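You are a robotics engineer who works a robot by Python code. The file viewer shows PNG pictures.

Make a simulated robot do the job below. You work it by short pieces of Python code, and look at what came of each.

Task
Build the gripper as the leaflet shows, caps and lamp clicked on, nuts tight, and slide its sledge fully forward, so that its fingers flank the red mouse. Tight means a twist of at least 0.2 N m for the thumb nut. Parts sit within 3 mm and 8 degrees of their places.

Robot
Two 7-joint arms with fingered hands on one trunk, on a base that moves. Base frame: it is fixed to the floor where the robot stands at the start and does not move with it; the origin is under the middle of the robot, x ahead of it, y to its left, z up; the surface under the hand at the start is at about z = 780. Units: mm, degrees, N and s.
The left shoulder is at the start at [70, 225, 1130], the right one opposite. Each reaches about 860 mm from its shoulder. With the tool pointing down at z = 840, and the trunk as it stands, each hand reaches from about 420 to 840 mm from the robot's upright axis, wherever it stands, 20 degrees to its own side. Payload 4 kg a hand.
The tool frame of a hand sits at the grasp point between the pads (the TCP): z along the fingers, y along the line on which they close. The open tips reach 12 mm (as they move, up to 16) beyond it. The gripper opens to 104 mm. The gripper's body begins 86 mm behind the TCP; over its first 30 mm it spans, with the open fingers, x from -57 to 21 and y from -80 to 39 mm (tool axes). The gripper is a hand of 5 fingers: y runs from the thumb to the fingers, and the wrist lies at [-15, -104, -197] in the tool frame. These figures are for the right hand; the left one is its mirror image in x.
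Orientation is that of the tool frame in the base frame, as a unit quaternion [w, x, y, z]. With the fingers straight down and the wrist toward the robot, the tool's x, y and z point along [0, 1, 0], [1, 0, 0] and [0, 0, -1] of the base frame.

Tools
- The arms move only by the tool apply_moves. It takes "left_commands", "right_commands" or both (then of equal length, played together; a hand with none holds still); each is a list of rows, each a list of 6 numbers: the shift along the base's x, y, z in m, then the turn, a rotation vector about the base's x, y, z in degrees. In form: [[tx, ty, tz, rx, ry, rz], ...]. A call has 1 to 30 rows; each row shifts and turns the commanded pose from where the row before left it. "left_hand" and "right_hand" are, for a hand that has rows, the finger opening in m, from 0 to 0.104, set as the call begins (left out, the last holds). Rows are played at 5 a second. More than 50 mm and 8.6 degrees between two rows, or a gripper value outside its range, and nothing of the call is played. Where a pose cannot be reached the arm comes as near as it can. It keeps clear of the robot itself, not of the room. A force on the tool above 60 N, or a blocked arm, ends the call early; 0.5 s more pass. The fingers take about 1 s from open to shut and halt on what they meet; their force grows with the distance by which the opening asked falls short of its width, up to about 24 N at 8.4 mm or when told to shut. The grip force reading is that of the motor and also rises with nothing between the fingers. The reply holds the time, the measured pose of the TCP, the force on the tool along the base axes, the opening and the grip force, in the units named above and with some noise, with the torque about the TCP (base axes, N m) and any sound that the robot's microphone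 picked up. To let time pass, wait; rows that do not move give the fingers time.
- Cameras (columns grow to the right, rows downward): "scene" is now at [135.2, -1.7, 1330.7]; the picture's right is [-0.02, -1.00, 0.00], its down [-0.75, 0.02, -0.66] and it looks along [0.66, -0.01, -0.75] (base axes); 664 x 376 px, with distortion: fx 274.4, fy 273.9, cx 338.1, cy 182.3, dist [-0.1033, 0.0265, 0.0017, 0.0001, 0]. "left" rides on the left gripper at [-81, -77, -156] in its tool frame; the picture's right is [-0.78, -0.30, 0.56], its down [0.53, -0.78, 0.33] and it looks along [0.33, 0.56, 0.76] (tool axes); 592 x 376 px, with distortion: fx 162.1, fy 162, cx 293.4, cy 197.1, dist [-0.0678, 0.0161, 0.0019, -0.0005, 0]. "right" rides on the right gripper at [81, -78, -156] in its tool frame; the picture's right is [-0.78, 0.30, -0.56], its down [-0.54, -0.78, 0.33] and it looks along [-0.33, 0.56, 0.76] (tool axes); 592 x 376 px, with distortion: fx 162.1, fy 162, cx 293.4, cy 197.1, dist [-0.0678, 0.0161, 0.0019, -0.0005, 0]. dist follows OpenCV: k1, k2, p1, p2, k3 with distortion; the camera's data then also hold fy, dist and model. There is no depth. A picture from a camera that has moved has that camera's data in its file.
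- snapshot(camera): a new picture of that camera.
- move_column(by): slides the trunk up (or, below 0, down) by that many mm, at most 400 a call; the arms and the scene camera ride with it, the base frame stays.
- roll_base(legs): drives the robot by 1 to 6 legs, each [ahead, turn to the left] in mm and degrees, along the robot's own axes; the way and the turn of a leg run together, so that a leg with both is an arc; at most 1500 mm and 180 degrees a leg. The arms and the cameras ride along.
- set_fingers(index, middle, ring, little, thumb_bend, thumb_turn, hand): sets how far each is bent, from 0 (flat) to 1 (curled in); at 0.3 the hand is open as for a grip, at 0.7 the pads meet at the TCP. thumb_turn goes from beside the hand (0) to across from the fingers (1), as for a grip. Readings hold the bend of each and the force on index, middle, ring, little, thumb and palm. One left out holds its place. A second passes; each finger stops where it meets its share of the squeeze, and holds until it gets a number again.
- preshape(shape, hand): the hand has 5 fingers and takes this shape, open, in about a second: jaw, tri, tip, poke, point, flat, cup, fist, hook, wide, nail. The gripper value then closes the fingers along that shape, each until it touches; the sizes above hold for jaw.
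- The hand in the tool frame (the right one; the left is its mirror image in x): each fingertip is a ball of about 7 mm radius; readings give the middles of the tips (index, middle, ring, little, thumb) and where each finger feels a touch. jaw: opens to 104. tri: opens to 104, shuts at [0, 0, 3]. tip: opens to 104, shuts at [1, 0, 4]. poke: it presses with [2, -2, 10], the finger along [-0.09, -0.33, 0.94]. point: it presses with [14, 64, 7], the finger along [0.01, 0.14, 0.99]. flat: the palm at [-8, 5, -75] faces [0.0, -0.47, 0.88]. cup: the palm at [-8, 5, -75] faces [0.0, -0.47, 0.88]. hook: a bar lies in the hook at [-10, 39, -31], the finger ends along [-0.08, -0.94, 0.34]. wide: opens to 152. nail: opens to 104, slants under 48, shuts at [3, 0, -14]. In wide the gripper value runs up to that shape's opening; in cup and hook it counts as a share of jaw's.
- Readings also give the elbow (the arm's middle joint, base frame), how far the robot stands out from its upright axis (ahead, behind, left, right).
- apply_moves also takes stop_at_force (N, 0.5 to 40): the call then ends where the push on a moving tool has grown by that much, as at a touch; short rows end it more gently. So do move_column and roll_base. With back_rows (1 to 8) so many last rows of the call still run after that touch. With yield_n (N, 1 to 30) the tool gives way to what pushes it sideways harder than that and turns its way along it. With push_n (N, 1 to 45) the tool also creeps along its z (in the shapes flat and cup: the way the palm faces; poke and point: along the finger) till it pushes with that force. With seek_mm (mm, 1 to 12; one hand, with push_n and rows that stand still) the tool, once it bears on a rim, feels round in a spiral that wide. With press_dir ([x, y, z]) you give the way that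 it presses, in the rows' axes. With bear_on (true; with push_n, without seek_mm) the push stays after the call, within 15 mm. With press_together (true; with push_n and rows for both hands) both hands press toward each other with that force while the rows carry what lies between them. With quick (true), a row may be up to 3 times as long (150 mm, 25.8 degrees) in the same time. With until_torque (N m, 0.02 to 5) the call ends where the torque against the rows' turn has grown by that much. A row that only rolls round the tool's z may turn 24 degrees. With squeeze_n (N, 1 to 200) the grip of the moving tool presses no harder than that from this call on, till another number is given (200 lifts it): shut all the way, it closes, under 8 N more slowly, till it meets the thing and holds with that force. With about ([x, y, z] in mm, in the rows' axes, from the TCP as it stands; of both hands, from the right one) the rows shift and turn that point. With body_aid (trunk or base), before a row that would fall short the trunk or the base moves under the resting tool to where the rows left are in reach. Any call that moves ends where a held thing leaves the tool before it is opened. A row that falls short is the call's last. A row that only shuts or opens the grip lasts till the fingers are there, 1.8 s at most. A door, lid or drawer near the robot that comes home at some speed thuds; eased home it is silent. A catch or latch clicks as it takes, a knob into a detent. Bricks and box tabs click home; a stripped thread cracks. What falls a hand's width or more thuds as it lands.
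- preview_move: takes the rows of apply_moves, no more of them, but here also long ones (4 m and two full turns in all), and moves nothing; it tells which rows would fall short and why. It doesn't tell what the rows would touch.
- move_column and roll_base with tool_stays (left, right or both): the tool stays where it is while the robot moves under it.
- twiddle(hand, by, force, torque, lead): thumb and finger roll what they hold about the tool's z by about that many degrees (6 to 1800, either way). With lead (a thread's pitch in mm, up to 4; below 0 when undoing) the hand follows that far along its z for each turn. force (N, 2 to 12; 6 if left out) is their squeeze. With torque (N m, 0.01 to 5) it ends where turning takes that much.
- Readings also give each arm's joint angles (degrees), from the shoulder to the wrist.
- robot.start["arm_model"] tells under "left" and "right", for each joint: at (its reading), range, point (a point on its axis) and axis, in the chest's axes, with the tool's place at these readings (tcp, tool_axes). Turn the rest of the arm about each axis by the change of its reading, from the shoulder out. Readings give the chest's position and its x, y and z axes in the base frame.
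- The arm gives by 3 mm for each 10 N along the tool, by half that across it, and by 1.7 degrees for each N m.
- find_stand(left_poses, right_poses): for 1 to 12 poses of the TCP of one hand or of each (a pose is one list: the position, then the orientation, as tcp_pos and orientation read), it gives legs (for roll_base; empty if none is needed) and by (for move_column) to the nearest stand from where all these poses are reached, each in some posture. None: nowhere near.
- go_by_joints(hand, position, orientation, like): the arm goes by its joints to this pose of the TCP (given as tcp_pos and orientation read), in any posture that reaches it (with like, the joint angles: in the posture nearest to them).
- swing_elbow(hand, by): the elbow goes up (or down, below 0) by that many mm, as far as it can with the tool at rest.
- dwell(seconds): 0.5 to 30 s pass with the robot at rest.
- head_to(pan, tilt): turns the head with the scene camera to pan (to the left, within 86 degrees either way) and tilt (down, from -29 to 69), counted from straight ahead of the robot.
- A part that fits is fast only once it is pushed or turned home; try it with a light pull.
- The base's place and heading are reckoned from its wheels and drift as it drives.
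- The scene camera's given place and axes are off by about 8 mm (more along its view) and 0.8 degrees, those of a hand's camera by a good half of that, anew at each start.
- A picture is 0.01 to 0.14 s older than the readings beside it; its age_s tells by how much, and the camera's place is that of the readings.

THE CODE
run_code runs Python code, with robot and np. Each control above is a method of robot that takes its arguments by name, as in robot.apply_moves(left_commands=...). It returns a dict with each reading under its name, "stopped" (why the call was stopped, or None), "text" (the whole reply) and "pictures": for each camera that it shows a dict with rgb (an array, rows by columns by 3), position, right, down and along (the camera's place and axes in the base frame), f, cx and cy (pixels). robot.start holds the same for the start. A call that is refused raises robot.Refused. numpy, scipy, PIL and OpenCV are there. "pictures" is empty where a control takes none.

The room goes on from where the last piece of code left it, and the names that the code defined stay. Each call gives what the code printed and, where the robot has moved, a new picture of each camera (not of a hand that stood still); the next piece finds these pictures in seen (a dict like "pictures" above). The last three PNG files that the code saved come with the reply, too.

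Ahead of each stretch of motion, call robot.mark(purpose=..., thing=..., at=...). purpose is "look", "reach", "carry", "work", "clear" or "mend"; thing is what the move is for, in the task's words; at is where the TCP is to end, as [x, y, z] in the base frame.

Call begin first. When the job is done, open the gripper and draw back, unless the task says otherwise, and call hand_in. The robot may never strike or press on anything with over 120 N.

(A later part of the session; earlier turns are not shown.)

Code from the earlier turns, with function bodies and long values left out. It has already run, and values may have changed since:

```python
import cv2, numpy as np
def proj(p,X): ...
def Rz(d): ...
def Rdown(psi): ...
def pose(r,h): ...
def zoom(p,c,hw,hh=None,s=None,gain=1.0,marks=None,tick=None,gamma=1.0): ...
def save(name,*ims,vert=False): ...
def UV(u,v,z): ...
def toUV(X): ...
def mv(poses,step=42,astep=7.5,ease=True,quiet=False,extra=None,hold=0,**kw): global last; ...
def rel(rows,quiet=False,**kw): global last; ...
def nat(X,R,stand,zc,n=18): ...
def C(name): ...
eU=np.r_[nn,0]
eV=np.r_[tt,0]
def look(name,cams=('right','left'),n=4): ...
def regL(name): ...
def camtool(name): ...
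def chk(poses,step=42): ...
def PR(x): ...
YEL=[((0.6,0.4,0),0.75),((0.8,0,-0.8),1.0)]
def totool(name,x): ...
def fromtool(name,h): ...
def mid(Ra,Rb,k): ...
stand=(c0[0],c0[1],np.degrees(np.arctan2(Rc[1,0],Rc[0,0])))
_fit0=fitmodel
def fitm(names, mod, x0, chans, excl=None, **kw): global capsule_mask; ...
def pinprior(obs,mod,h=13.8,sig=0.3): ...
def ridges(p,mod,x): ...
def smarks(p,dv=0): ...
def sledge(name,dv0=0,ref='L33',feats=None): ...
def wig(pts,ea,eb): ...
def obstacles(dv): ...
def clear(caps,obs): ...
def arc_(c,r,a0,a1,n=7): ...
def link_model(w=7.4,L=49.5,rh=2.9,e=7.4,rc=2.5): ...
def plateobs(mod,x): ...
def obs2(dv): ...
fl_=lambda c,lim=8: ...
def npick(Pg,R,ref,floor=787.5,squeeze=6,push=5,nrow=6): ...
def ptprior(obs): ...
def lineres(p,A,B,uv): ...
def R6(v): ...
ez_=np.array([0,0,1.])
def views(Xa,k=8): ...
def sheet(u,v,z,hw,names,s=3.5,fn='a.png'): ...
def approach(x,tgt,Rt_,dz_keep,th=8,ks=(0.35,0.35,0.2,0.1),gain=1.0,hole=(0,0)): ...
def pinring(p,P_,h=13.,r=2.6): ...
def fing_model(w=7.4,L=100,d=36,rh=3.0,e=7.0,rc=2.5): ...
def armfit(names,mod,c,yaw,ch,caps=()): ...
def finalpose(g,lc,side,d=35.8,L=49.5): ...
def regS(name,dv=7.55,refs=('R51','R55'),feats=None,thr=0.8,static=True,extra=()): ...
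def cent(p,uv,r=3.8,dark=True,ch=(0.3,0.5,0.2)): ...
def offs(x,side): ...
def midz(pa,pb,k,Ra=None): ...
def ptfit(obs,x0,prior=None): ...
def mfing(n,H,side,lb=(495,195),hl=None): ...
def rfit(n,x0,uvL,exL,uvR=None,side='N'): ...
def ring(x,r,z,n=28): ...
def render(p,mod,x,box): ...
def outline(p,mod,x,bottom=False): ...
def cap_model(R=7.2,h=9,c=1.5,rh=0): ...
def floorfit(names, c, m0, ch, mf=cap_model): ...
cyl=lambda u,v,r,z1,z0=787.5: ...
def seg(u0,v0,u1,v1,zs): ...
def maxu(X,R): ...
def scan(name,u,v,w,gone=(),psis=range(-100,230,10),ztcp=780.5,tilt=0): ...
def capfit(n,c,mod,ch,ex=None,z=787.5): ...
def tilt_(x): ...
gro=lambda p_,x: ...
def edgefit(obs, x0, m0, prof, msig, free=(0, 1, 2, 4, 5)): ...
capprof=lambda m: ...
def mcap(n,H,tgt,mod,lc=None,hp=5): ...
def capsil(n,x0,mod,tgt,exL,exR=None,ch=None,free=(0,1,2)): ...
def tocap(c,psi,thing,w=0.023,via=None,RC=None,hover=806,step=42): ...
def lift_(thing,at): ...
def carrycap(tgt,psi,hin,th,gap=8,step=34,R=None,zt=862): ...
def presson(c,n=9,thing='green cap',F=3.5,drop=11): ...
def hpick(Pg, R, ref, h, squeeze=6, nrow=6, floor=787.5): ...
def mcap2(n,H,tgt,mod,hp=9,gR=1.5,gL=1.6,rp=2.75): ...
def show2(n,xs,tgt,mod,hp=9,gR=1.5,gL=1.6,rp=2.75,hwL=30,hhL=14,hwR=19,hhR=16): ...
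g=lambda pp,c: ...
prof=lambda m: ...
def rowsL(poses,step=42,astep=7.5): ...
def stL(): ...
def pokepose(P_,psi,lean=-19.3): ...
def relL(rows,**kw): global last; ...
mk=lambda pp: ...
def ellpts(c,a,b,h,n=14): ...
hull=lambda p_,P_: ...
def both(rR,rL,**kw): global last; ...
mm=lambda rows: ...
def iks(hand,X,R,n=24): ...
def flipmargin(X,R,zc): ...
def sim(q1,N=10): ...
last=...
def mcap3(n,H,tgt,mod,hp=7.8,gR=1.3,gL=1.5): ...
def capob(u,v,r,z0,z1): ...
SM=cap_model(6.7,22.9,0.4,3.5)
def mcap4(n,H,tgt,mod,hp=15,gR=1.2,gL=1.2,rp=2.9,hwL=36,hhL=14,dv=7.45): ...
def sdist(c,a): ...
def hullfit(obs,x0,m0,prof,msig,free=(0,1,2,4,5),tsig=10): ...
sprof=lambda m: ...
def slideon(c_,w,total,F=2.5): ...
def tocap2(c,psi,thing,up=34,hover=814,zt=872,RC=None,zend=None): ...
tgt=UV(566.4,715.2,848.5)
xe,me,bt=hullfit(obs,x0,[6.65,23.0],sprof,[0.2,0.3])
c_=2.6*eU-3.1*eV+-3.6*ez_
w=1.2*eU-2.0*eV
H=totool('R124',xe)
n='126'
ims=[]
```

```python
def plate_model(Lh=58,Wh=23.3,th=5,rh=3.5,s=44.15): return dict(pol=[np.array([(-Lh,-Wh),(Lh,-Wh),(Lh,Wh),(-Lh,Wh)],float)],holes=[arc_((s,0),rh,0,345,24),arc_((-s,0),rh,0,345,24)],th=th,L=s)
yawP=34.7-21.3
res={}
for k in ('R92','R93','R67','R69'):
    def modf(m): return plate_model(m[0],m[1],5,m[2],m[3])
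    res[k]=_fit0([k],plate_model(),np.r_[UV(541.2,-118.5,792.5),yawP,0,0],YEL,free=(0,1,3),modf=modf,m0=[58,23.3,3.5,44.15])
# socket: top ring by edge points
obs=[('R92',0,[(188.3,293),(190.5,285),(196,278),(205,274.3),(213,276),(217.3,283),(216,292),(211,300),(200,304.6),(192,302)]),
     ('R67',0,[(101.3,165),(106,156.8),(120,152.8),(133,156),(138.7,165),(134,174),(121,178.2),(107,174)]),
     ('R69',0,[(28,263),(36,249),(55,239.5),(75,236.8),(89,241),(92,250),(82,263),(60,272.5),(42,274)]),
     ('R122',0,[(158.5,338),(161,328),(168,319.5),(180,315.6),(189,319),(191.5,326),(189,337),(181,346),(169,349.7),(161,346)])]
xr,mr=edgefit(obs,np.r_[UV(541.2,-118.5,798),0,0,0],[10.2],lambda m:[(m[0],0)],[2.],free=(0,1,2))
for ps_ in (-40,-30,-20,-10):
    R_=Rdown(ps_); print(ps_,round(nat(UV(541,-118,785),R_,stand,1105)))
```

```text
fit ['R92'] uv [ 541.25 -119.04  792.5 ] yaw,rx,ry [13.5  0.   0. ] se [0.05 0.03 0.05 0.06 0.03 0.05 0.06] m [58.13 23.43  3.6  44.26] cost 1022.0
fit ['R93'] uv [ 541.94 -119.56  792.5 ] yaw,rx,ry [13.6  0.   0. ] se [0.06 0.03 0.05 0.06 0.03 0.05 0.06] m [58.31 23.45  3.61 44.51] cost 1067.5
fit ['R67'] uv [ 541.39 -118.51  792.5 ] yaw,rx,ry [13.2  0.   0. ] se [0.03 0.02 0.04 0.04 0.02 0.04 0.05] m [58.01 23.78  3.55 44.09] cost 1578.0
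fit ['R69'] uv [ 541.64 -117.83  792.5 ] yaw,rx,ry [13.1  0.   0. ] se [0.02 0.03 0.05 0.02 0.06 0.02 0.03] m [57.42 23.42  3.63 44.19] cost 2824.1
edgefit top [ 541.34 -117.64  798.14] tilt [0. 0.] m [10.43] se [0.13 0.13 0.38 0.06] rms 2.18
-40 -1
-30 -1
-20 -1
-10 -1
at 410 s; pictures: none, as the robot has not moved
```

```python
robot.mark(purpose='clear',thing='metal spacer',at=[float(v) for v in pose(last,'right')[0]+[0,0,4]])
rel([R6([0,0,0]),R6([0,0,0.5]),R6([0,0,1]),R6([0,0,3])],right_hand=0.022)
c=UV(541.4,-118.3,0)
for ps_ in (-30,-20):
    way,RC=tocap2(c,ps_,'yellow plate',up=24,hover=806,zend=785)
    iks('right',way[-1][0]-[0,0,21],RC,36)
```

```text
322. -35.] m 25
   [ 150   54  126   99  -77  -25 -142] elbow [ 325. -140. 1262.] uv [354. -12.] m 20
   [150  54 126  99 103  25  38] elbow [ 325. -140. 1262.] uv [354. -12.] m 20
   [ -30  126  -54   99  -77  -25 -142] elbow [ 325. -140. 1262.] uv [354. -12.] m 21
   [-30 126 -54  99 103  25  38] elbow [ 325. -140. 1262.] uv [354. -12.] m 21
rows 23 max u [632, 632, 631, 630, 628, 627, 625, 622, 620, 618, 616, 613, 611, 608, 605, 602, 599, 596, 593, 592, 591, 590, 590, 590]
every row is in reach
right fingertips at the last pose, as now bent (base frame): [[479.0, -313.0, 818.0], [455.0, -317.0, 852.0], [446.0, -331.0, 860.0], [441.0, -341.0, 867.0], [444.0, -301.0, 820.0]]
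   [ 10  27  68  95  30 -99 -44] elbow [289. -26. 829.] uv [279.  81.] m 16
   [  10   27   68   95 -150   99  136] elbow [289. -26. 829.] uv [279.  81.] m 14
   [  3  30  65  95  37 -94 -38] elbow [252. -37. 833.] uv [248.  57.] m 21
   [   3   30   65   95 -143   94  142] elbow [252. -37. 833.] uv [248.  57.] m 21
   [  18   24   72   95   22 -102  -51] elbow [327. -17. 833.] uv [311. 102.] m 13
   [  18   24   72   95 -158  102  129] elbow [327. -17. 833.] uv [311. 102.] m 6
   [ -5  33  62  95  44 -90 -32] elbow [217. -49. 842.] uv [220.  33.] m 25
   [  -5   33   62   95 -136   90  148] elbow [217. -49. 842.] uv [220.  33.] m 24
   [  25   22   76   95   14 -104  -58] elbow [363. -11. 842.] uv [342. 122.] m 11
   [-12  36  59  95  50 -84 -27] elbow [184. -62. 858.] uv [194.   9.] m 31
   [ -12   36   59   95 -130   84  153] elbow [184. -62. 858.] uv [194.   9.] m 19
   [ 168  144 -121   95   50  -84  -27] elbow [184. -62. 858.] uv [194.   9.] m 2
   [ 168  144 -121   95 -130   84  153] elbow [184. -62. 858.] uv [194.   9.] m 2
   [  33   21   80   95    5 -106  -66] elbow [398.  -6. 858.] uv [373. 139.] m 9
   [  40   20   85   95   -3 -106  -74] elbow [430.  -4. 879.] uv [402. 153.] m 9
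   [-20  40  57  95  56 -78 -22] elbow [155. -76. 879.] uv [172. -15.] m 37
   [ -20   40   57   95 -124   78  158] elbow [155. -76. 879.] uv [172. -15.] m 14
   [ 160  140 -123   95   56  -78  -22] elbow [155. -76. 879.] uv [172. -15.] m 7
   [ 160  140 -123   95 -124   78  158] elbow [155. -76. 879.] uv [172. -15.] m 7
   [-28  44  55  95  62 -71 -18] elbow [131. -90. 905.] uv [154. -37.] m 38
   [ -28   44   55   95 -118   71  162] elbow [131. -90. 905.] uv [154. -37.] m 10
   [ 152  136 -125   95   62  -71  -18] elbow [131. -90. 905.] uv [154. -37.] m 11
   [ 152  136 -125   95 -118   71  162] elbow [131. -90. 905.] uv [154. -37.] m 10
   [  48   20   89   95  -12 -105  -82] elbow [459.  -4. 905.] uv [429. 163.] m 10
   [  55   20   94   95  -20 -103  -89] elbow [482.  -7. 936.] uv [452. 169.] m 12
   [ 55  20  94  95 160 103  91] elbow [482.  -7. 936.] uv [452. 169.] m 4
   [-36  48  54  95  67 -65 -15] elbow [ 111. -105.  936.] uv [142. -57.] m 30
   [ -36   48   54   95 -113   65  165] elbow [ 111. -105.  936.] uv [142. -57.] m 7
   [ 144  132 -126   95   67  -65  -15] elbow [ 111. -105.  936.] uv [142. -57.] m 15
   [ 144  132 -126   95 -113   65  165] elbow [ 111. -105.  936.] uv [142. -57.] m 7
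   [  63   21   98   95  -28 -100  -96] elbow [501. -12. 970.] uv [471. 170.] m 15
   [ 63  21  98  95 152 100  84] elbow [501. -12. 970.] uv [471. 170.] m 12
   [-45  52  54  95  72 -58 -12] elbow [  98. -118.  970.] uv [134. -74.] m 21
   [ -45   52   54   95 -108   58  168] elbow [  98. -118.  970.] uv [134. -74.] m 4
   [ 135  128 -126   95   72  -58  -12] elbow [  98. -118.  970.] uv [134. -74.] m 19
   [ 135  128 -126   95 -108   58  168] elbow [  98. -118.  970.] uv [134. -74.] m 4
   [-55  57  55  95  77 -50  -9] elbow [  91. -130. 1005.] uv [132. -89.] m 11
   [ -55   57   55   95 -103   50  171] elbow [  91. -130. 1005.] uv [132. -89.] m 1
   [ 125  123 -125   95   77  -50   -9] elbow [  91. -130. 1005.] uv [132. -89.] m 22
   [ 125  123 -125   95 -103   50  171] elbow [  91. -130. 1005.] uv [132. -89.] m 1
   [  70   22  102   95  -35  -96 -103] elbow [ 513.  -20. 1005.] uv [485. 168.] m 19
   [ 70  22 102  95 145  96  77] elbow [ 513.  -20. 1005.] uv [485. 168.] m 19
   [ 113  119 -122   95   82  -43   -7] elbow [  90. -142. 1042.] uv [136. -99.] m 25
   [  78   24  107   95  -42  -91 -109] elbow [ 519.  -29. 1042.] uv [494. 161.] m 24
   [ 78  24 107  95 138  91  71] elbow [ 519.  -29. 1042.] uv [494. 161.] m 24
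   [  85   26  110   95  -49  -85 -114] elbow [ 518.  -40. 1079.] uv [498. 151.] m 30
   [ 85  26 110  95 131  85  66] elbow [ 518.  -40. 1079.] uv [498. 151.] m 30
   [ 100  116 -117   95   88  -35   -6] elbow [  96. -151. 1079.] uv [ 145. -106.] m 30
   [  93   29  114   95  -55  -80 -119] elbow [ 511.  -53. 1115.] uv [495. 137.] m 33
   [ 93  29 114  95 125  80  61] elbow [ 511.  -53. 1115.] uv [495. 137.] m 33
   [  84  113 -110   95   95  -28   -7] elbow [ 109. -158. 1115.] uv [ 159. -108.] m 34
   [  66  111 -100   95  104  -20  -10] elbow [ 127. -164. 1149.] uv [ 178. -106.] m 36
   [  66  111 -100   95  -76   20  170] elbow [ 127. -164. 1149.] uv [ 178. -106.] m 2
   [ 100   32  117   95  -60  -73 -123] elbow [ 498.  -66. 1149.] uv [488. 119.] m 30
   [100  32 117  95 120  73  57] elbow [ 498.  -66. 1149.] uv [488. 119.] m 30
   [ 46 111 -88  95 120 -13 -19] elbow [ 150. -166. 1179.] uv [ 201. -100.] m 36
   [ 46 111 -88  95 -60  13 161] elbow [ 150. -166. 1179.] uv [ 201. -100.] m 11
   [ 108   35  120   95  -65  -66 -127] elbow [ 479.  -80. 1179.] uv [475.  99.] m 27
   [108  35 120  95 115  66  53] elbow [ 479.  -80. 1179.] uv [475.  99.] m 27
   [ 115   39  123   95  -71  -59 -130] elbow [ 454.  -94. 1205.] uv [458.  77.] m 24
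   [115  39 123  95 109  59  50] elbow [ 454.  -94. 1205.] uv [458.  77.] m 24
   [ -65  141  -57   95  -71  -59 -130] elbow [ 454.  -94. 1205.] uv [458.  77.] m 1
   [-65 141 -57  95 109  59  50] elbow [ 454.  -94. 1205.] uv [458.  77.] m 1
   [ 26 112 -77  95 157  -8 -51] elbow [ 179. -167. 1205.] uv [227. -90.] m 7
   [ 26 112 -77  95 -23   8 129] elbow [ 179. -167. 1205.] uv [227. -90.] m 35
   [ 123   43  124   95  -76  -52 -132] elbow [ 425. -108. 1227.] uv [436.  54.] m 23
   [123  43 124  95 104  52  48] elbow [ 425. -108. 1227.] uv [436.  54.] m 23
   [ -57  137  -56   95  -76  -52 -132] elbow [ 425. -108. 1227.] uv [436.  54.] m 9
   [-57 137 -56  95 104  52  48] elbow [ 425. -108. 1227.] uv [436.  54.] m 9
   [   8  114  -68   95 -144   -9 -103] elbow [ 211. -165. 1227.] uv [256. -77.] m 20
   [  8 114 -68  95  36   9  77] elbow [ 211. -165. 1227.] uv [256. -77.] m 33
   [ 131   47  126   95  -81  -45 -134] elbow [ 393. -122. 1242.] uv [410.  29.] m 21
   [131  47 126  95  99  45  46] elbow [ 393. -122. 1242.] uv [410.  29.] m 21
   [ -49  133  -54   95  -81  -45 -134] elbow [ 393. -122. 1242.] uv [410.  29.] m 14
   [-49 133 -54  95  99  45  46] elbow [ 393. -122. 1242.] uv [410.  29.] m 14
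   [  -7  117  -61   95 -115  -15 -126] elbow [ 246. -160. 1242.] uv [287. -60.] m 30
   [ -7 117 -61  95  65  15  54] elbow [ 246. -160. 1242.] uv [287. -60.] m 30
   [ 161   59  123   95 -101  -22 -134] elbow [ 283. -153. 1252.] uv [319. -40.] m 9
   [161  59 123  95  79  22  46] elbow [ 283. -153. 1252.] uv [319. -40.] m 9
   [ -19  121  -57   95 -101  -22 -134] elbow [ 283. -153. 1252.] uv [319. -40.] m 26
   [-19 121 -57  95  79  22  46] elbow [ 283. -153. 1252.] uv [319. -40.] m 26
   [ 140   51  126   95  -86  -37 -136] elbow [ 357. -134. 1252.] uv [381.   5.] m 21
   [140  51 126  95  94  37  44] elbow [ 357. -134. 1252.] uv [381.   5.] m 21
   [ -40  129  -54   95  -86  -37 -136] elbow [ 357. -134. 1252.] uv [381.   5.] m 18
   [-40 129 -54  95  94  37  44] elbow [ 357. -134. 1252.] uv [381.   5.] m 18
   [ 150   55  125   95  -93  -30 -136] elbow [ 320. -144. 1255.] uv [351. -18.] m 20
   [150  55 125  95  87  30  44] elbow [ 320. -144. 1255.] uv [351. -18.] m 20
   [ -30  125  -55   95  -93  -30 -136] elbow [ 320. -144. 1255.] uv [351. -18.] m 22
   [-30 125 -55  95  87  30  44] elbow [ 320. -144. 1255.] uv [351. -18.] m 22
at 411 s; pictures: scene, right
```

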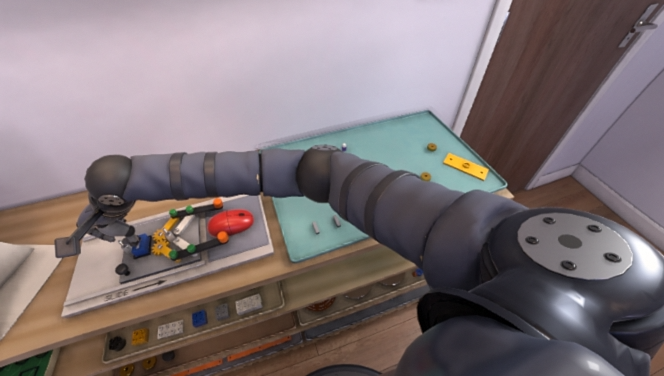

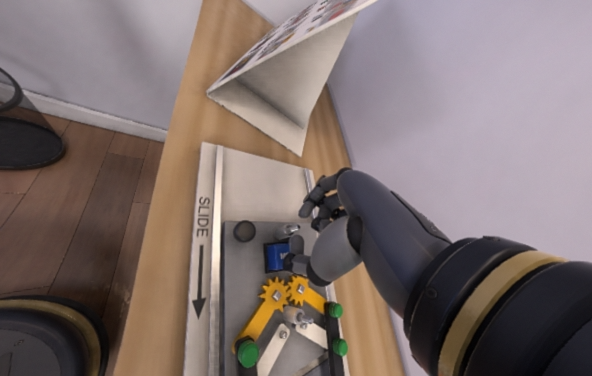

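```python
way,RC=tocap2(c,-22,'yellow plate',up=24,hover=806,zend=785); mv(way,right_hand=0.031)
n='127'; p,q=look(n); q=regL('L'+n)
PM=plate_model(58,23.45,5,3.6,44.2)
xp=_fit0(['R'+n],PM,np.r_[UV(541.4,-118.3,792.5),13.3,0,0],YEL,free=(0,1,3),extra_caps=[(UV(541.4,-118.3,794),UV(541.4,-118.3,797),13)])
def pmarks(p_,x): 
    xr=np.r_[x[:3]+PR(x)@[0,0,5.6],x[3:]]; cl=lambda a:np.vstack([a,a[:1]])
    return outline(p_,PM,x)+[cl(proj(p_,ring(xr,10.4,0))),cl(proj(p_,ring(xr,7.4,0)))]
save('a.png',zoom(p,(280,228),60,60,s=7,gain=1.1,marks=pmarks(p,xp)))
save('b.png',zoom(q,(495,100),50,60,s=7,gain=1.2,gamma=0.9,marks=outline(q,SM,np.r_[UV(566.3,627,830),0,0,0])+outline(q,SM,np.r_[UV(566.4,715.2,830),0,0,0])))
```

```text
rows 23 max u [632, 632, 631, 630, 628, 626, 624, 622, 620, 618, 615, 613, 610, 607, 604, 601, 598, 595, 593, 592, 591, 590, 590, 590]
every row is in reach
right fingertips at the last pose, as now bent (base frame): [[479.0, -313.0, 818.0], [454.0, -317.0, 852.0], [445.0, -330.0, 860.0], [440.0, -340.0, 867.0], [444.0, -301.0, 820.0]]
t 416.6 stop: None | X [ 460.1 -307.3  804.9] uv [ 540.3 -119.2] psi -22.2 z [0.004 0.005] F [0.2, 0.3, 1.1] T [0.01, -0.04, 0.0] w 30.0 g 0.1
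   tips [2.2, 21.5, -12.9] [2.1, -23.5, -14.9] ff [0.0, 0.1, 0.0, 0.0, 0.0, 0.1] q [49.0, 113.2, -87.6, 96.9, 110.5, -16.3, -8.7] el [138.2, -159.0, 1182.1]
reg L127 n 41 inl 38 med 0.10 d [-2.04 -0.3   0.1   0.08 -0.09  0.01]
fit ['R127'] uv [ 542.18 -117.93  792.5 ] yaw,rx,ry [12.9  0.   0. ] se [0.1  0.1  0.15] m [] cost 232.9
zoom origin 220 168 scale 7
zoom origin 445 40 scale 7
at 417 s; pictures: scene, right, a.png, b.png
```

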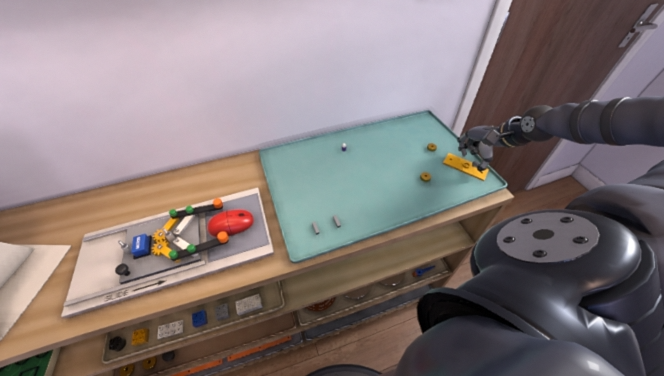

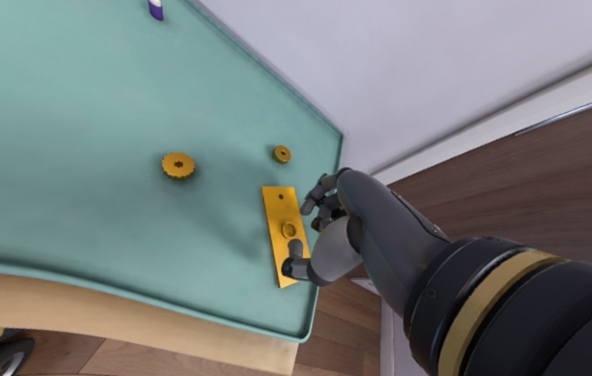

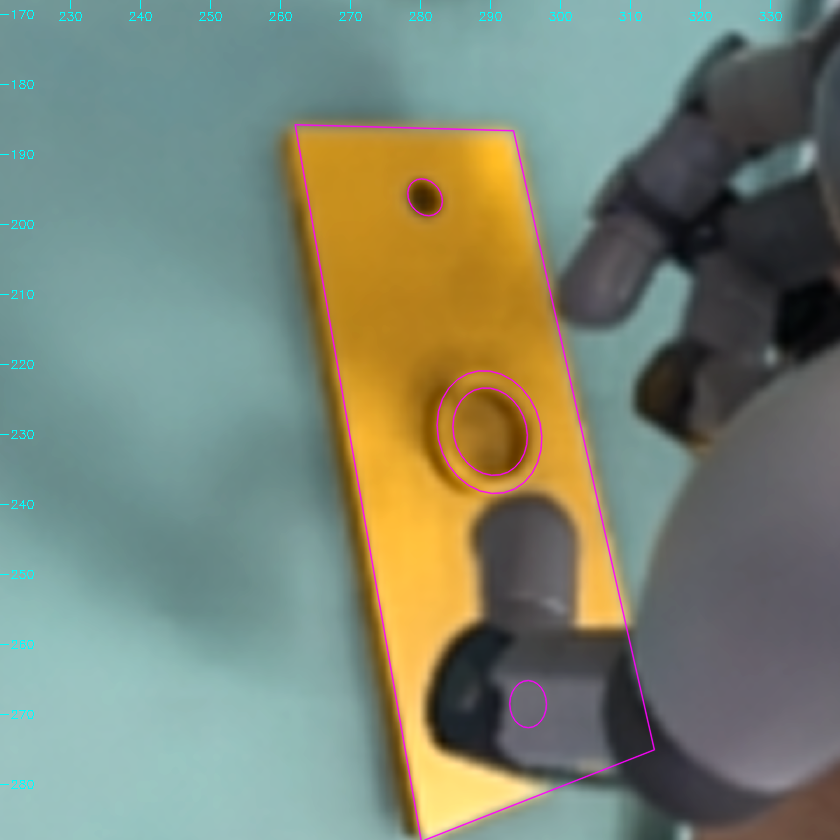

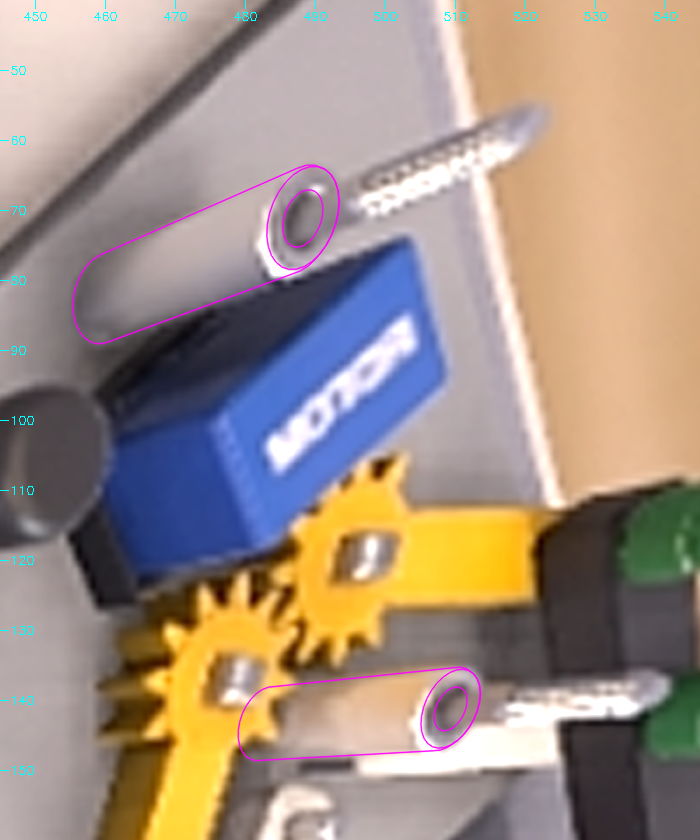

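```python
Pg=xp[:3]+PR(xp)@[0,0,0]
ok=npick(Pg,RC,'R'+n,floor=792.5,squeeze=6,push=4.5)
print(ok)
if ok:
    robot.mark(purpose='carry',thing='yellow plate',at=[float(v) for v in UV(566.4,671,828)])
    rel([[0,0,3,0,0,0],[0,0,5,0,0,0],[0,0,6,0,0,0],[0,0,4,0,0,0]])
n='128'; p,q=look(n)
x0=np.r_[camtool('R'+n)[0]+camtool('R'+n)[1]@[2.8,-1.2,-7.0],xp[3],0,0]
save('a.png',zoom(p,(295,228),62,62,s=7,gain=1.1,marks=pmarks(p,x0)))
```

```text
move [  0.2  -0.1 -18.8] [-0.3  0.2  0. ]
t 418.8 stop: stopped in row 7 (right hand): the force on the tool changed by as much as was asked; the commanded pose now lies on the row's line, as far along as the tool got | X [ 460.9 -309.3  783.8] uv [ 541.8 -120.7] psi -22.2 z [-0.002 -0.004] F [-0.2, -0.3, 0.7] T [0.01, -0.04, 0.02] w 30.8 g 0.0
   tips [2.1, 23.0, -13.2] [2.1, -23.5, -14.9] ff [0.7, 0.0, 0.0, 0.1, 0.0, 0.0] q [47.9, 111.0, -89.5, 95.6, 109.4, -13.3, -8.0] el [147.6, -166.5, 1175.8]
   >> right_touch: [[5.5, 19.0, -6.6], -, -, -, -]
   >> stopped in row 7 (right hand): the force on the tool changed by as much as was asked; the commanded pose now lies on the row's line, as far along as the tool got
   tips z [797.  798.7]
t 421.1 stop: None | X [ 461.  -310.   784.9] uv [ 542.1 -121.4] psi -22.2 z [ 0.001 -0.004] F [-1.2, -0.2, 5.9] T [0.02, -0.03, -0.02] w 15.6 g 6.3
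   tips [4.4, 13.7, -13.8] [2.3, -17.5, -15.2] ff [6.7, 0.0, 0.0, 0.0, 7.7, 0.1] q [48.1, 110.9, -89.8, 95.5, 109.6, -13.2, -8.3] el [147.6, -166.5, 1175.8]
   >> right_touch: [[5.3, 10.3, -9.6], -, -, -, [2.4, -11.2, -10.4]]
True
t 422.4 stop: None | X [ 459.5 -308.8  798.5] uv [ 540.3 -120.8] psi -22.2 z [-0.002 -0.004] F [-0.3, -0.1, -0.8] T [0.0, -0.01, 0.01] w 13.6 g 2.9
   tips [2.6, 12.7, -14.1] [1.9, -16.7, -13.7] ff [2.8, 0.1, 0.0, 0.0, 2.7, 0.1] q [48.0, 112.8, -87.7, 96.9, 109.3, -15.2, -7.7] el [141.2, -159.9, 1182.4]
   >> right_touch: [[3.0, 7.6, -6.7], -, -, -, [3.4, -12.2, -7.3]]
zoom origin 233 166 scale 7
at 422 s; pictures: scene, right, a.png
```

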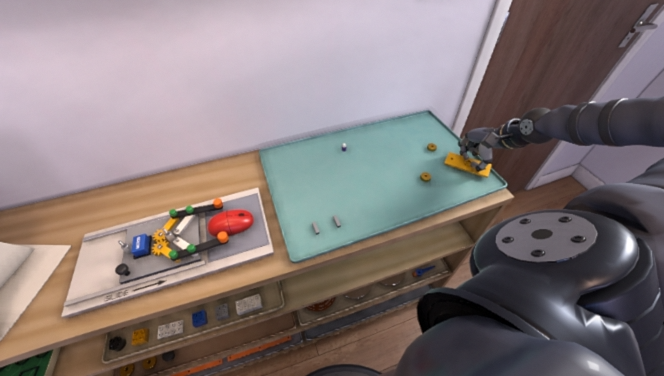

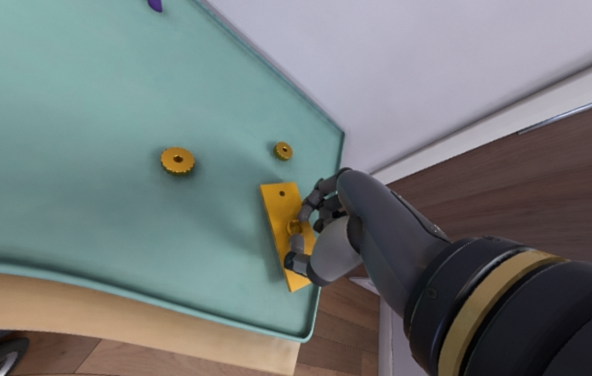

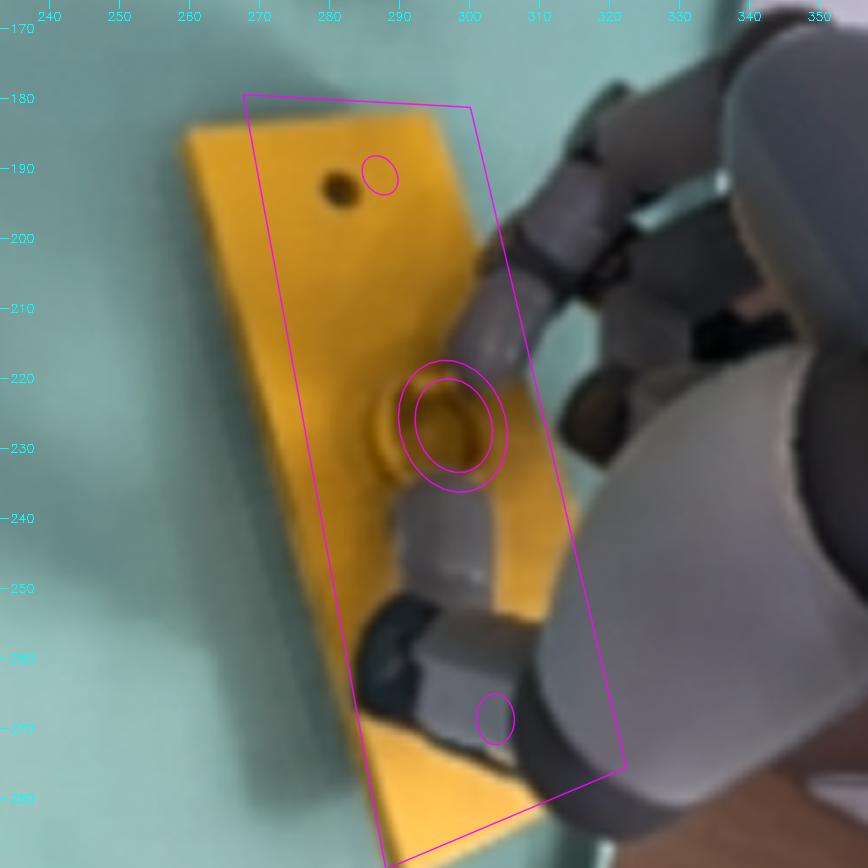

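```python
X_,R_=camtool('R128')
xp2=_fit0(['R128'],PM,np.r_[X_+R_@[3,-2,-3.0],xp[3]+5,0,0],YEL,free=(0,1,2,3,4,5),extra_caps=[(X_+R_@[3,-2,-5],X_+R_@[3,-2,-8],13)])
print(totool('R128',xp2)[0],tilt_(xp2)); print('corner z',[np.round(toUV(xp2[:3]+PR(xp2)@[a,b,-5]),1) for a in (-58,58) for b in (-23.4,23.4)])
save('a.png',zoom(p,(290,235),62,62,s=7,gain=1.1,marks=pmarks(p,xp2)),zoom(p,(296,227),18,18,s=24,gain=1.3,marks=pmarks(p,xp2)))
s_,=look('128',cams=('scene',)); save('b.png',zoom(s_,(468,165),35,25,s=14,gain=1.1))
```

```text
fit ['R128'] uv [ 536.47 -116.8   804.85] yaw,rx,ry [16.9 -8.2  3.1] se [0.17 0.41 0.46 0.5  0.59 0.97] m [] cost 329.9
[ 4.73281913 -3.48825959 -6.75707593] [-0.1  8.7]
corner z [array([ 505.4, -171.2,  808.1]), array([ 476.4, -134.9,  802.4]), array([ 596.5, -100.3,  797.4]), array([567.6, -63.9, 791.7])]
zoom origin 228 173 scale 7
zoom origin 278 209 scale 24
zoom origin 433 140 scale 14
at 422 s; pictures: a.png, b.png
```

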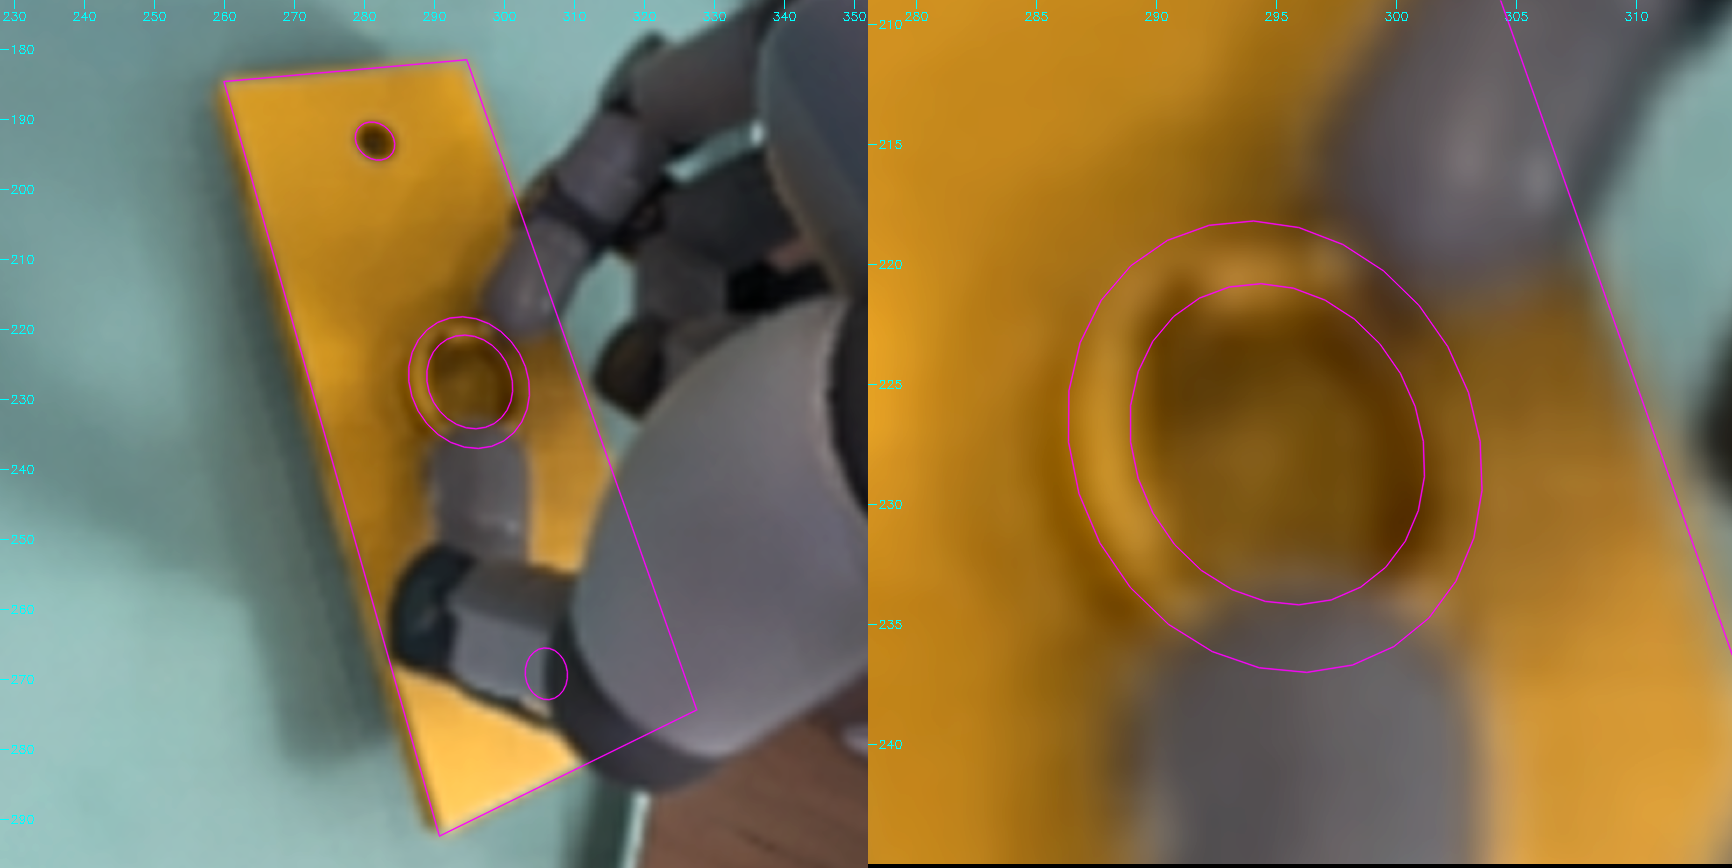

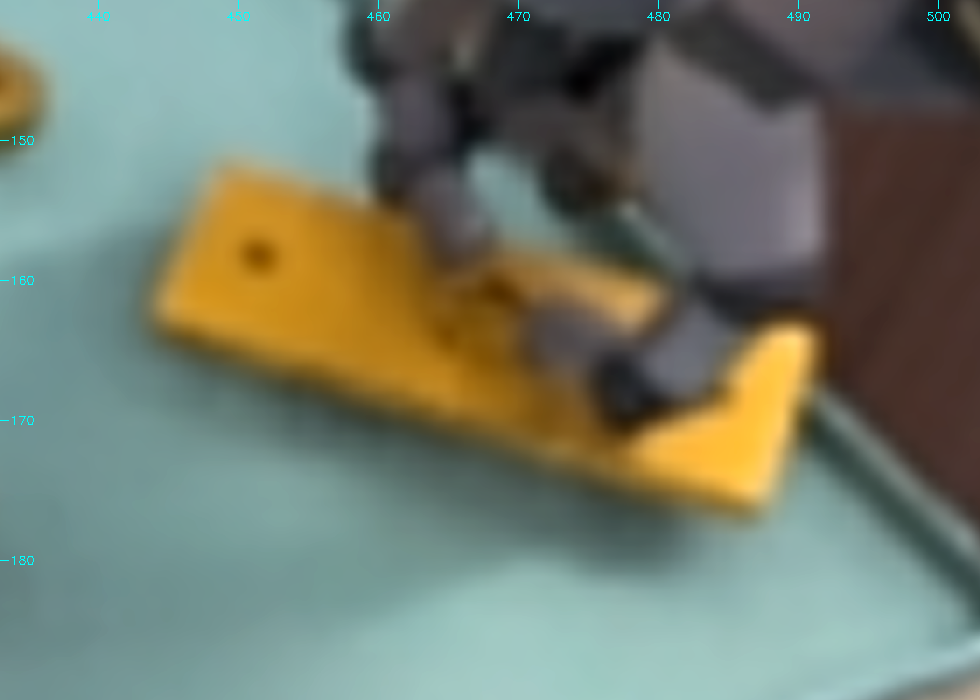

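```python
X0,R0_=pose(last,'right'); Xc,Rc=camtool('R128'); cen=Xc+Rc@[3.1,-2,-4]; print(np.round(toUV(cen),1))
d=UV(541,-139,cen[2])-cen; R1=Rz(51.8)@R0_
X1=X0+R0_@[3.1,-2,-4]+d-R1@[3.1,-2,-4]
way=[(X0*0.75+X1*0.25+[0,0,4],mid(R0_,R1,0.25)),(X1+[0,0,4],R1)]
chk(way)
```

```text
[ 537.9 -118.5  802.1]
rows 9 max u [588, 588, 588, 592, 597, 601, 605, 607, 608, 609]
every row is in reach
right fingertips at the last pose, as now bent (base frame): [[469.0, -319.0, 818.0], [461.0, -338.0, 858.0], [466.0, -353.0, 865.0], [471.0, -363.0, 871.0], [443.0, -335.0, 817.0]]
at 422 s; pictures: scene
```

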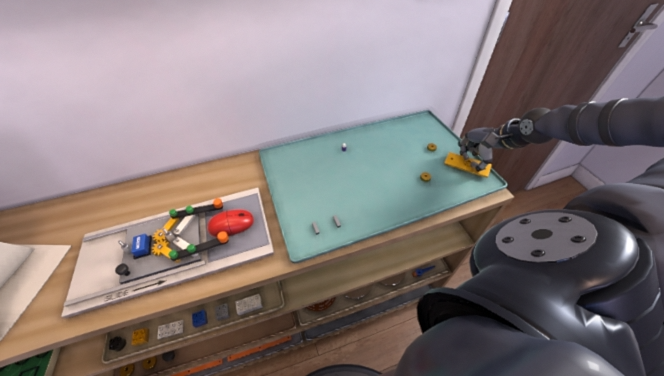

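```python
robot.mark(purpose='mend',thing='yellow plate (rest one end on the tray rim to grip its edges)',at=[float(v) for v in X1-[0,0,5]])
mv(way,astep=6)
n='129'; p,=look(n,cams=('right',))
H=totool('R128',xp2); x0=fromtool('R129',H); X_,R_=camtool('R129')
xp3=_fit0(['R129'],PM,x0,YEL,free=(0,1,2,3,4,5),extra_caps=[(X_+R_@[3,-2,-5],X_+R_@[3,-2,-8],13)])
print(totool('R129',xp3)[0],tilt_(xp3)); print('corner z',[np.round(toUV(xp3[:3]+PR(xp3)@[a,b,-5]),1) for a in (-58,58) for b in (-23.4,23.4)])
save('a.png',zoom(p,(290,235),62,62,s=7,gain=1.1,marks=pmarks(p,xp3)))
```

```text
t 424.9 stop: None | X [ 458.4 -328.3  803.4] uv [ 546.3 -139.4] psi 29.8 z [ 0.004 -0.   ] F [0.4, 0.4, -0.2] T [0.04, -0.01, 0.01] w 13.0 g 3.0
   tips [2.8, 13.1, -13.0] [1.9, -16.7, -13.7] ff [2.8, 0.1, 0.0, 0.0, 2.9, 0.0] q [83.6, 101.0, -107.8, 64.7, 142.3, -63.0, -90.2] el [176.0, -179.4, 1105.3]
   >> right_touch: [[2.3, 8.1, -6.2], -, -, -, [3.0, -12.5, -7.4]]
fit ['R129'] uv [ 540.33 -139.42  809.03] yaw,rx,ry [68.5 -7.5 -5.1] se [0.36 0.21 0.45 0.36 0.6  0.49] m [] cost 278.6
[ 4.82094518 -3.46486548 -6.64447475] [-7.5  5.1]
corner z [array([ 563.7, -197.6,  812.3]), array([ 517.3, -197.7,  806.2]), array([564.7, -82. , 802. ]), array([518.3, -82.2, 795.9])]
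zoom origin 228 173 scale 7
at 425 s; pictures: scene, right, a.png
```

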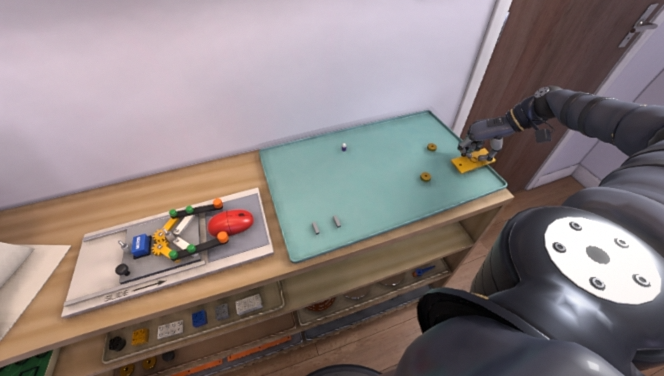

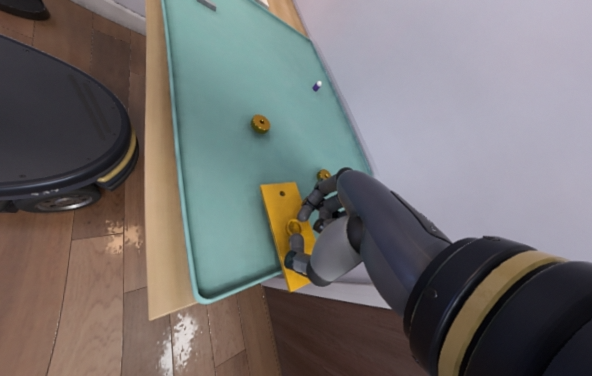

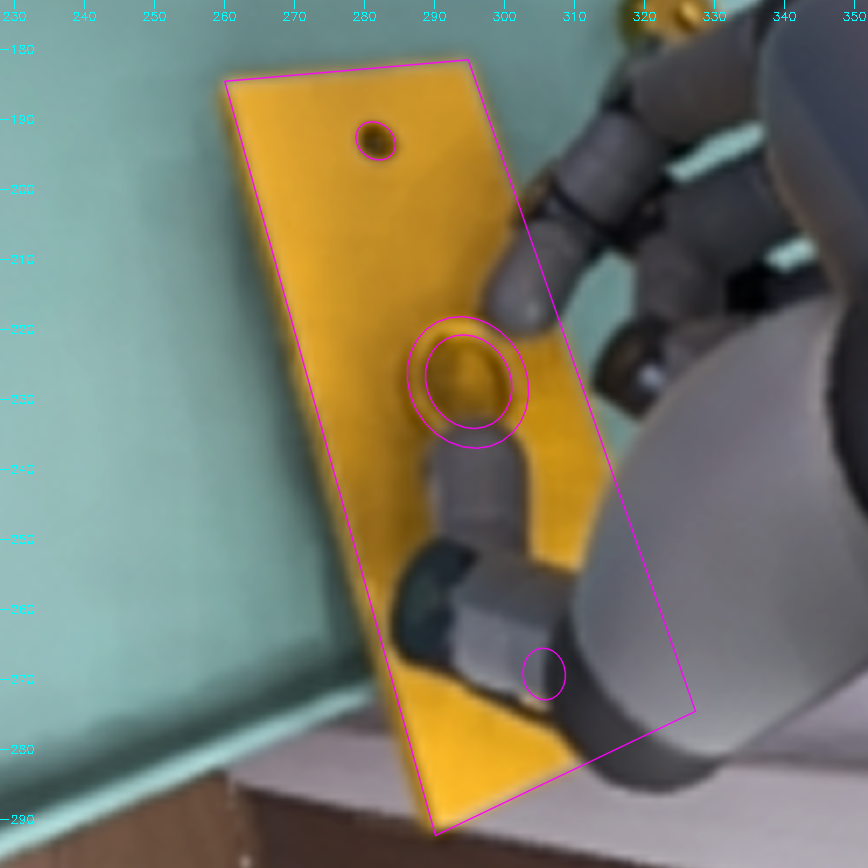

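```python
rel([R6([0,0,-2.5])]*2+[R6([0,0,-1.5])]*5,stop_at_force=1.5)
n='130'; p,=look(n,cams=('right',))
X_,R_=camtool('R130'); x0=np.r_[UV(541.5,-139,797.6),68.6,0,0]; w_=-5.1*eU; x0[4:]=w_[:2]
xp4=_fit0(['R130'],PM,x0,YEL,free=(0,1,3,4,5),extra_caps=[(X_+R_@[3,-2,-5],X_+R_@[3,-2,-8],13)])
print(totool('R130',xp4)[0],tilt_(xp4)); print('corner z',[np.round(toUV(xp4[:3]+PR(xp4)@[a,b,-5]),1) for a in (-58,58) for b in (-23.4,23.4)])
save('a.png',zoom(p,(290,235),62,62,s=7,gain=1.1,marks=pmarks(p,xp4)))
```

```text
t 426.9 stop: stopped in row 7 (right hand): the force on the tool changed by as much as was asked; the commanded pose now lies on the row's line, as far along as the tool got | X [ 459.4 -326.6  792.5] uv [ 546.7 -137.4] psi 29.7 z [ 0.004 -0.   ] F [0.6, -0.1, 0.7] T [-0.01, 0.0, -0.01] w 13.1 g 2.5
   tips [2.8, 13.1, -13.0] [2.6, -15.8, -15.6] ff [4.1, 0.1, 0.0, 0.0, 4.0, 0.1] q [83.3, 100.2, -109.8, 64.2, 144.3, -61.7, -91.7] el [179.8, -179.3, 1109.3]
   >> right_touch: [[4.8, 8.8, -6.4], -, -, -, [4.0, -10.2, -7.0]]
   >> stopped in row 7 (right hand): the force on the tool changed by as much as was asked; the commanded pose now lies on the row's line, as far along as the tool got
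fit ['R130'] uv [ 541.33 -136.7   797.6 ] yaw,rx,ry [67.8 -3.8  0.2] se [0.17 0.13 0.28 0.41 0.52] m [] cost 264.9
[ 4.48921586 -2.49833032 -4.92965027] [-1.2  3.6]
corner z [array([ 563.9, -195.2,  796.8]), array([ 517.1, -194.5,  795.7]), array([565.8, -79.5, 789.5]), array([519. , -78.8, 788.4])]
zoom origin 228 173 scale 7
at 427 s; pictures: scene, right, a.png
```

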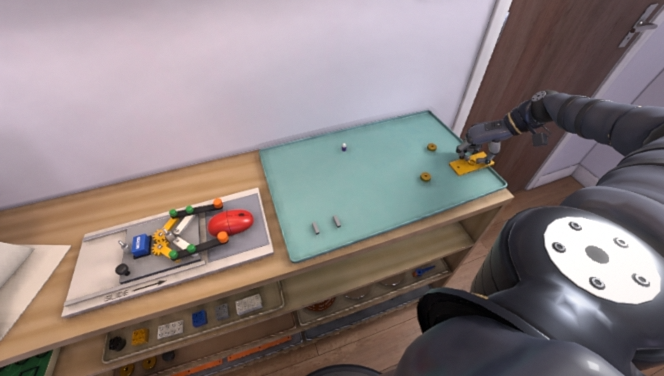

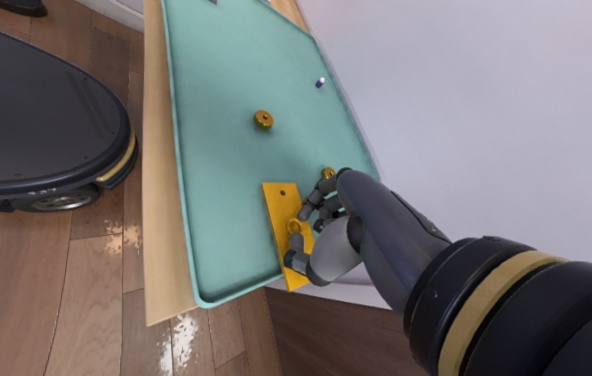

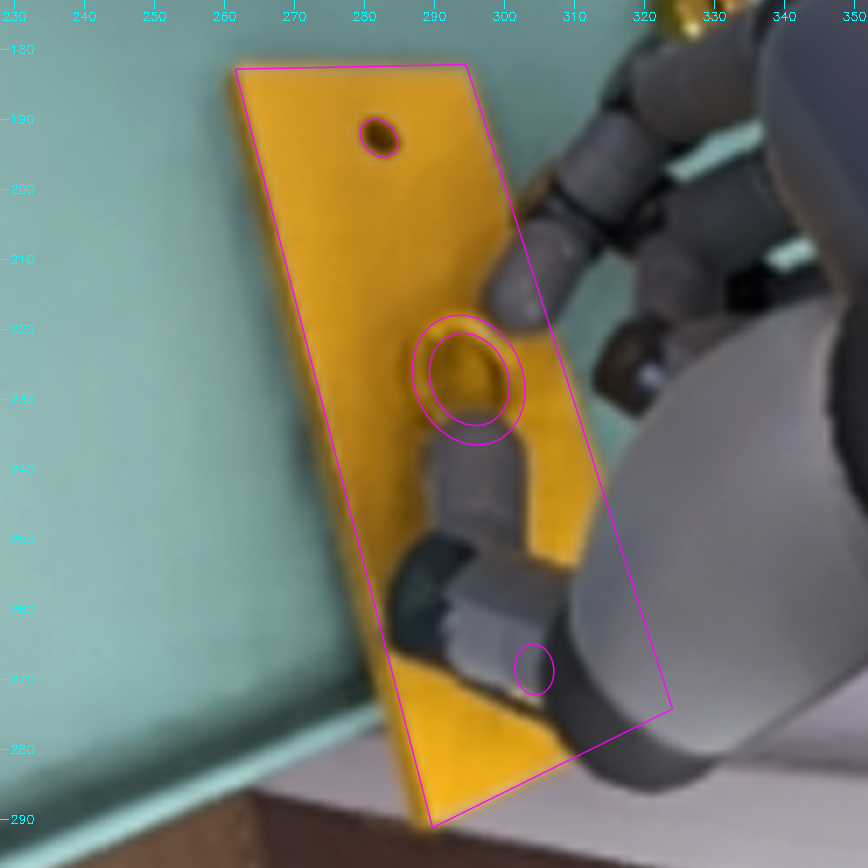

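```python
rel([R6([0,0,0.5]),R6([0,0,1.5]),R6([0,0,3])],right_hand=0.028)
X0,R0_=pose(last,'right'); RC=Rdown(67.8-90); XC=np.r_[xp4[:2],808]-RC@[2.5,-1,0]*[1,1,0]
way=[(X0+[0,0,9],mid(R0_,RC,0.08)),(XC+[0,0,1],mid(R0_,RC,0.5)),(XC,RC)]; chk(way)
robot.mark(purpose='reach',thing='yellow plate',at=[float(v) for v in XC-[0,0,28]])
mv(way,right_hand=0.047)
n='131'; p,=look(n,cams=('right',))
xp5=_fit0(['R131'],PM,xp4,YEL,free=(0,1,3,4,5),extra_caps=[(xp4[:3]+[0,0,2],xp4[:3]+[0,0,4],13)])
print(totool('R131',xp5)[0],tilt_(xp5)); print('corner z',[np.round(toUV(xp5[:3]+PR(xp5)@[a,b,-5]),1) for a in (-58,58) for b in (-23.4,23.4)])
save('a.png',zoom(p,(280,228),62,62,s=7,gain=1.1,marks=pmarks(p,xp5)))
```

```text
t 428.7 stop: None | X [ 459.2 -327.6  797.9] uv [ 546.8 -138.4] psi 29.7 z [ 0.004 -0.   ] F [-1.0, 0.2, -0.1] T [0.03, -0.05, 0.0] w 28.2 g 0.0
   tips [1.4, 21.2, -14.2] [2.2, -22.2, -14.4] ff [0.1, 0.0, 0.0, 0.0, 0.0, 0.0] q [83.4, 100.5, -108.9, 64.3, 143.6, -62.3, -91.1] el [179.1, -179.7, 1107.6]
rows 9 max u [610, 610, 607, 602, 597, 593, 589, 590, 590, 590]
every row is in reach
right fingertips at the last pose, as now bent (base frame): [[475.0, -333.0, 822.0], [448.0, -334.0, 855.0], [439.0, -348.0, 864.0], [433.0, -358.0, 870.0], [435.0, -317.0, 823.0]]
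t 431.0 stop: None | X [ 454.7 -325.5  808.8] uv [ 541.9 -138.1] psi -21.9 z [-0.004  0.002] F [0.4, -0.3, 0.4] T [-0.01, 0.0, 0.0] w 46.6 g 0.0
   tips [1.0, 29.5, -13.7] [1.5, -32.7, -14.0] ff [0.1, 0.0, 0.0, 0.0, 0.0, 0.0] q [55.1, 112.9, -90.7, 93.0, 115.1, -20.5, -16.2] el [133.3, -162.6, 1173.6]
fit ['R131'] uv [ 540.79 -137.7   797.6 ] yaw,rx,ry [67.2 -4.4  1.3] se [0.18 0.16 0.42 0.91 0.64] m [] cost 181.3
[ 2.42939344 -1.3746565   9.23510698] [-0.4  4.6]
corner z [array([ 562.7, -196.5,  797.4]), array([ 515.9, -195.3,  797. ]), array([565.7, -80.9, 788.2]), array([518.9, -79.7, 787.8])]
zoom origin 218 166 scale 7
at 431 s; pictures: scene, right, a.png
```

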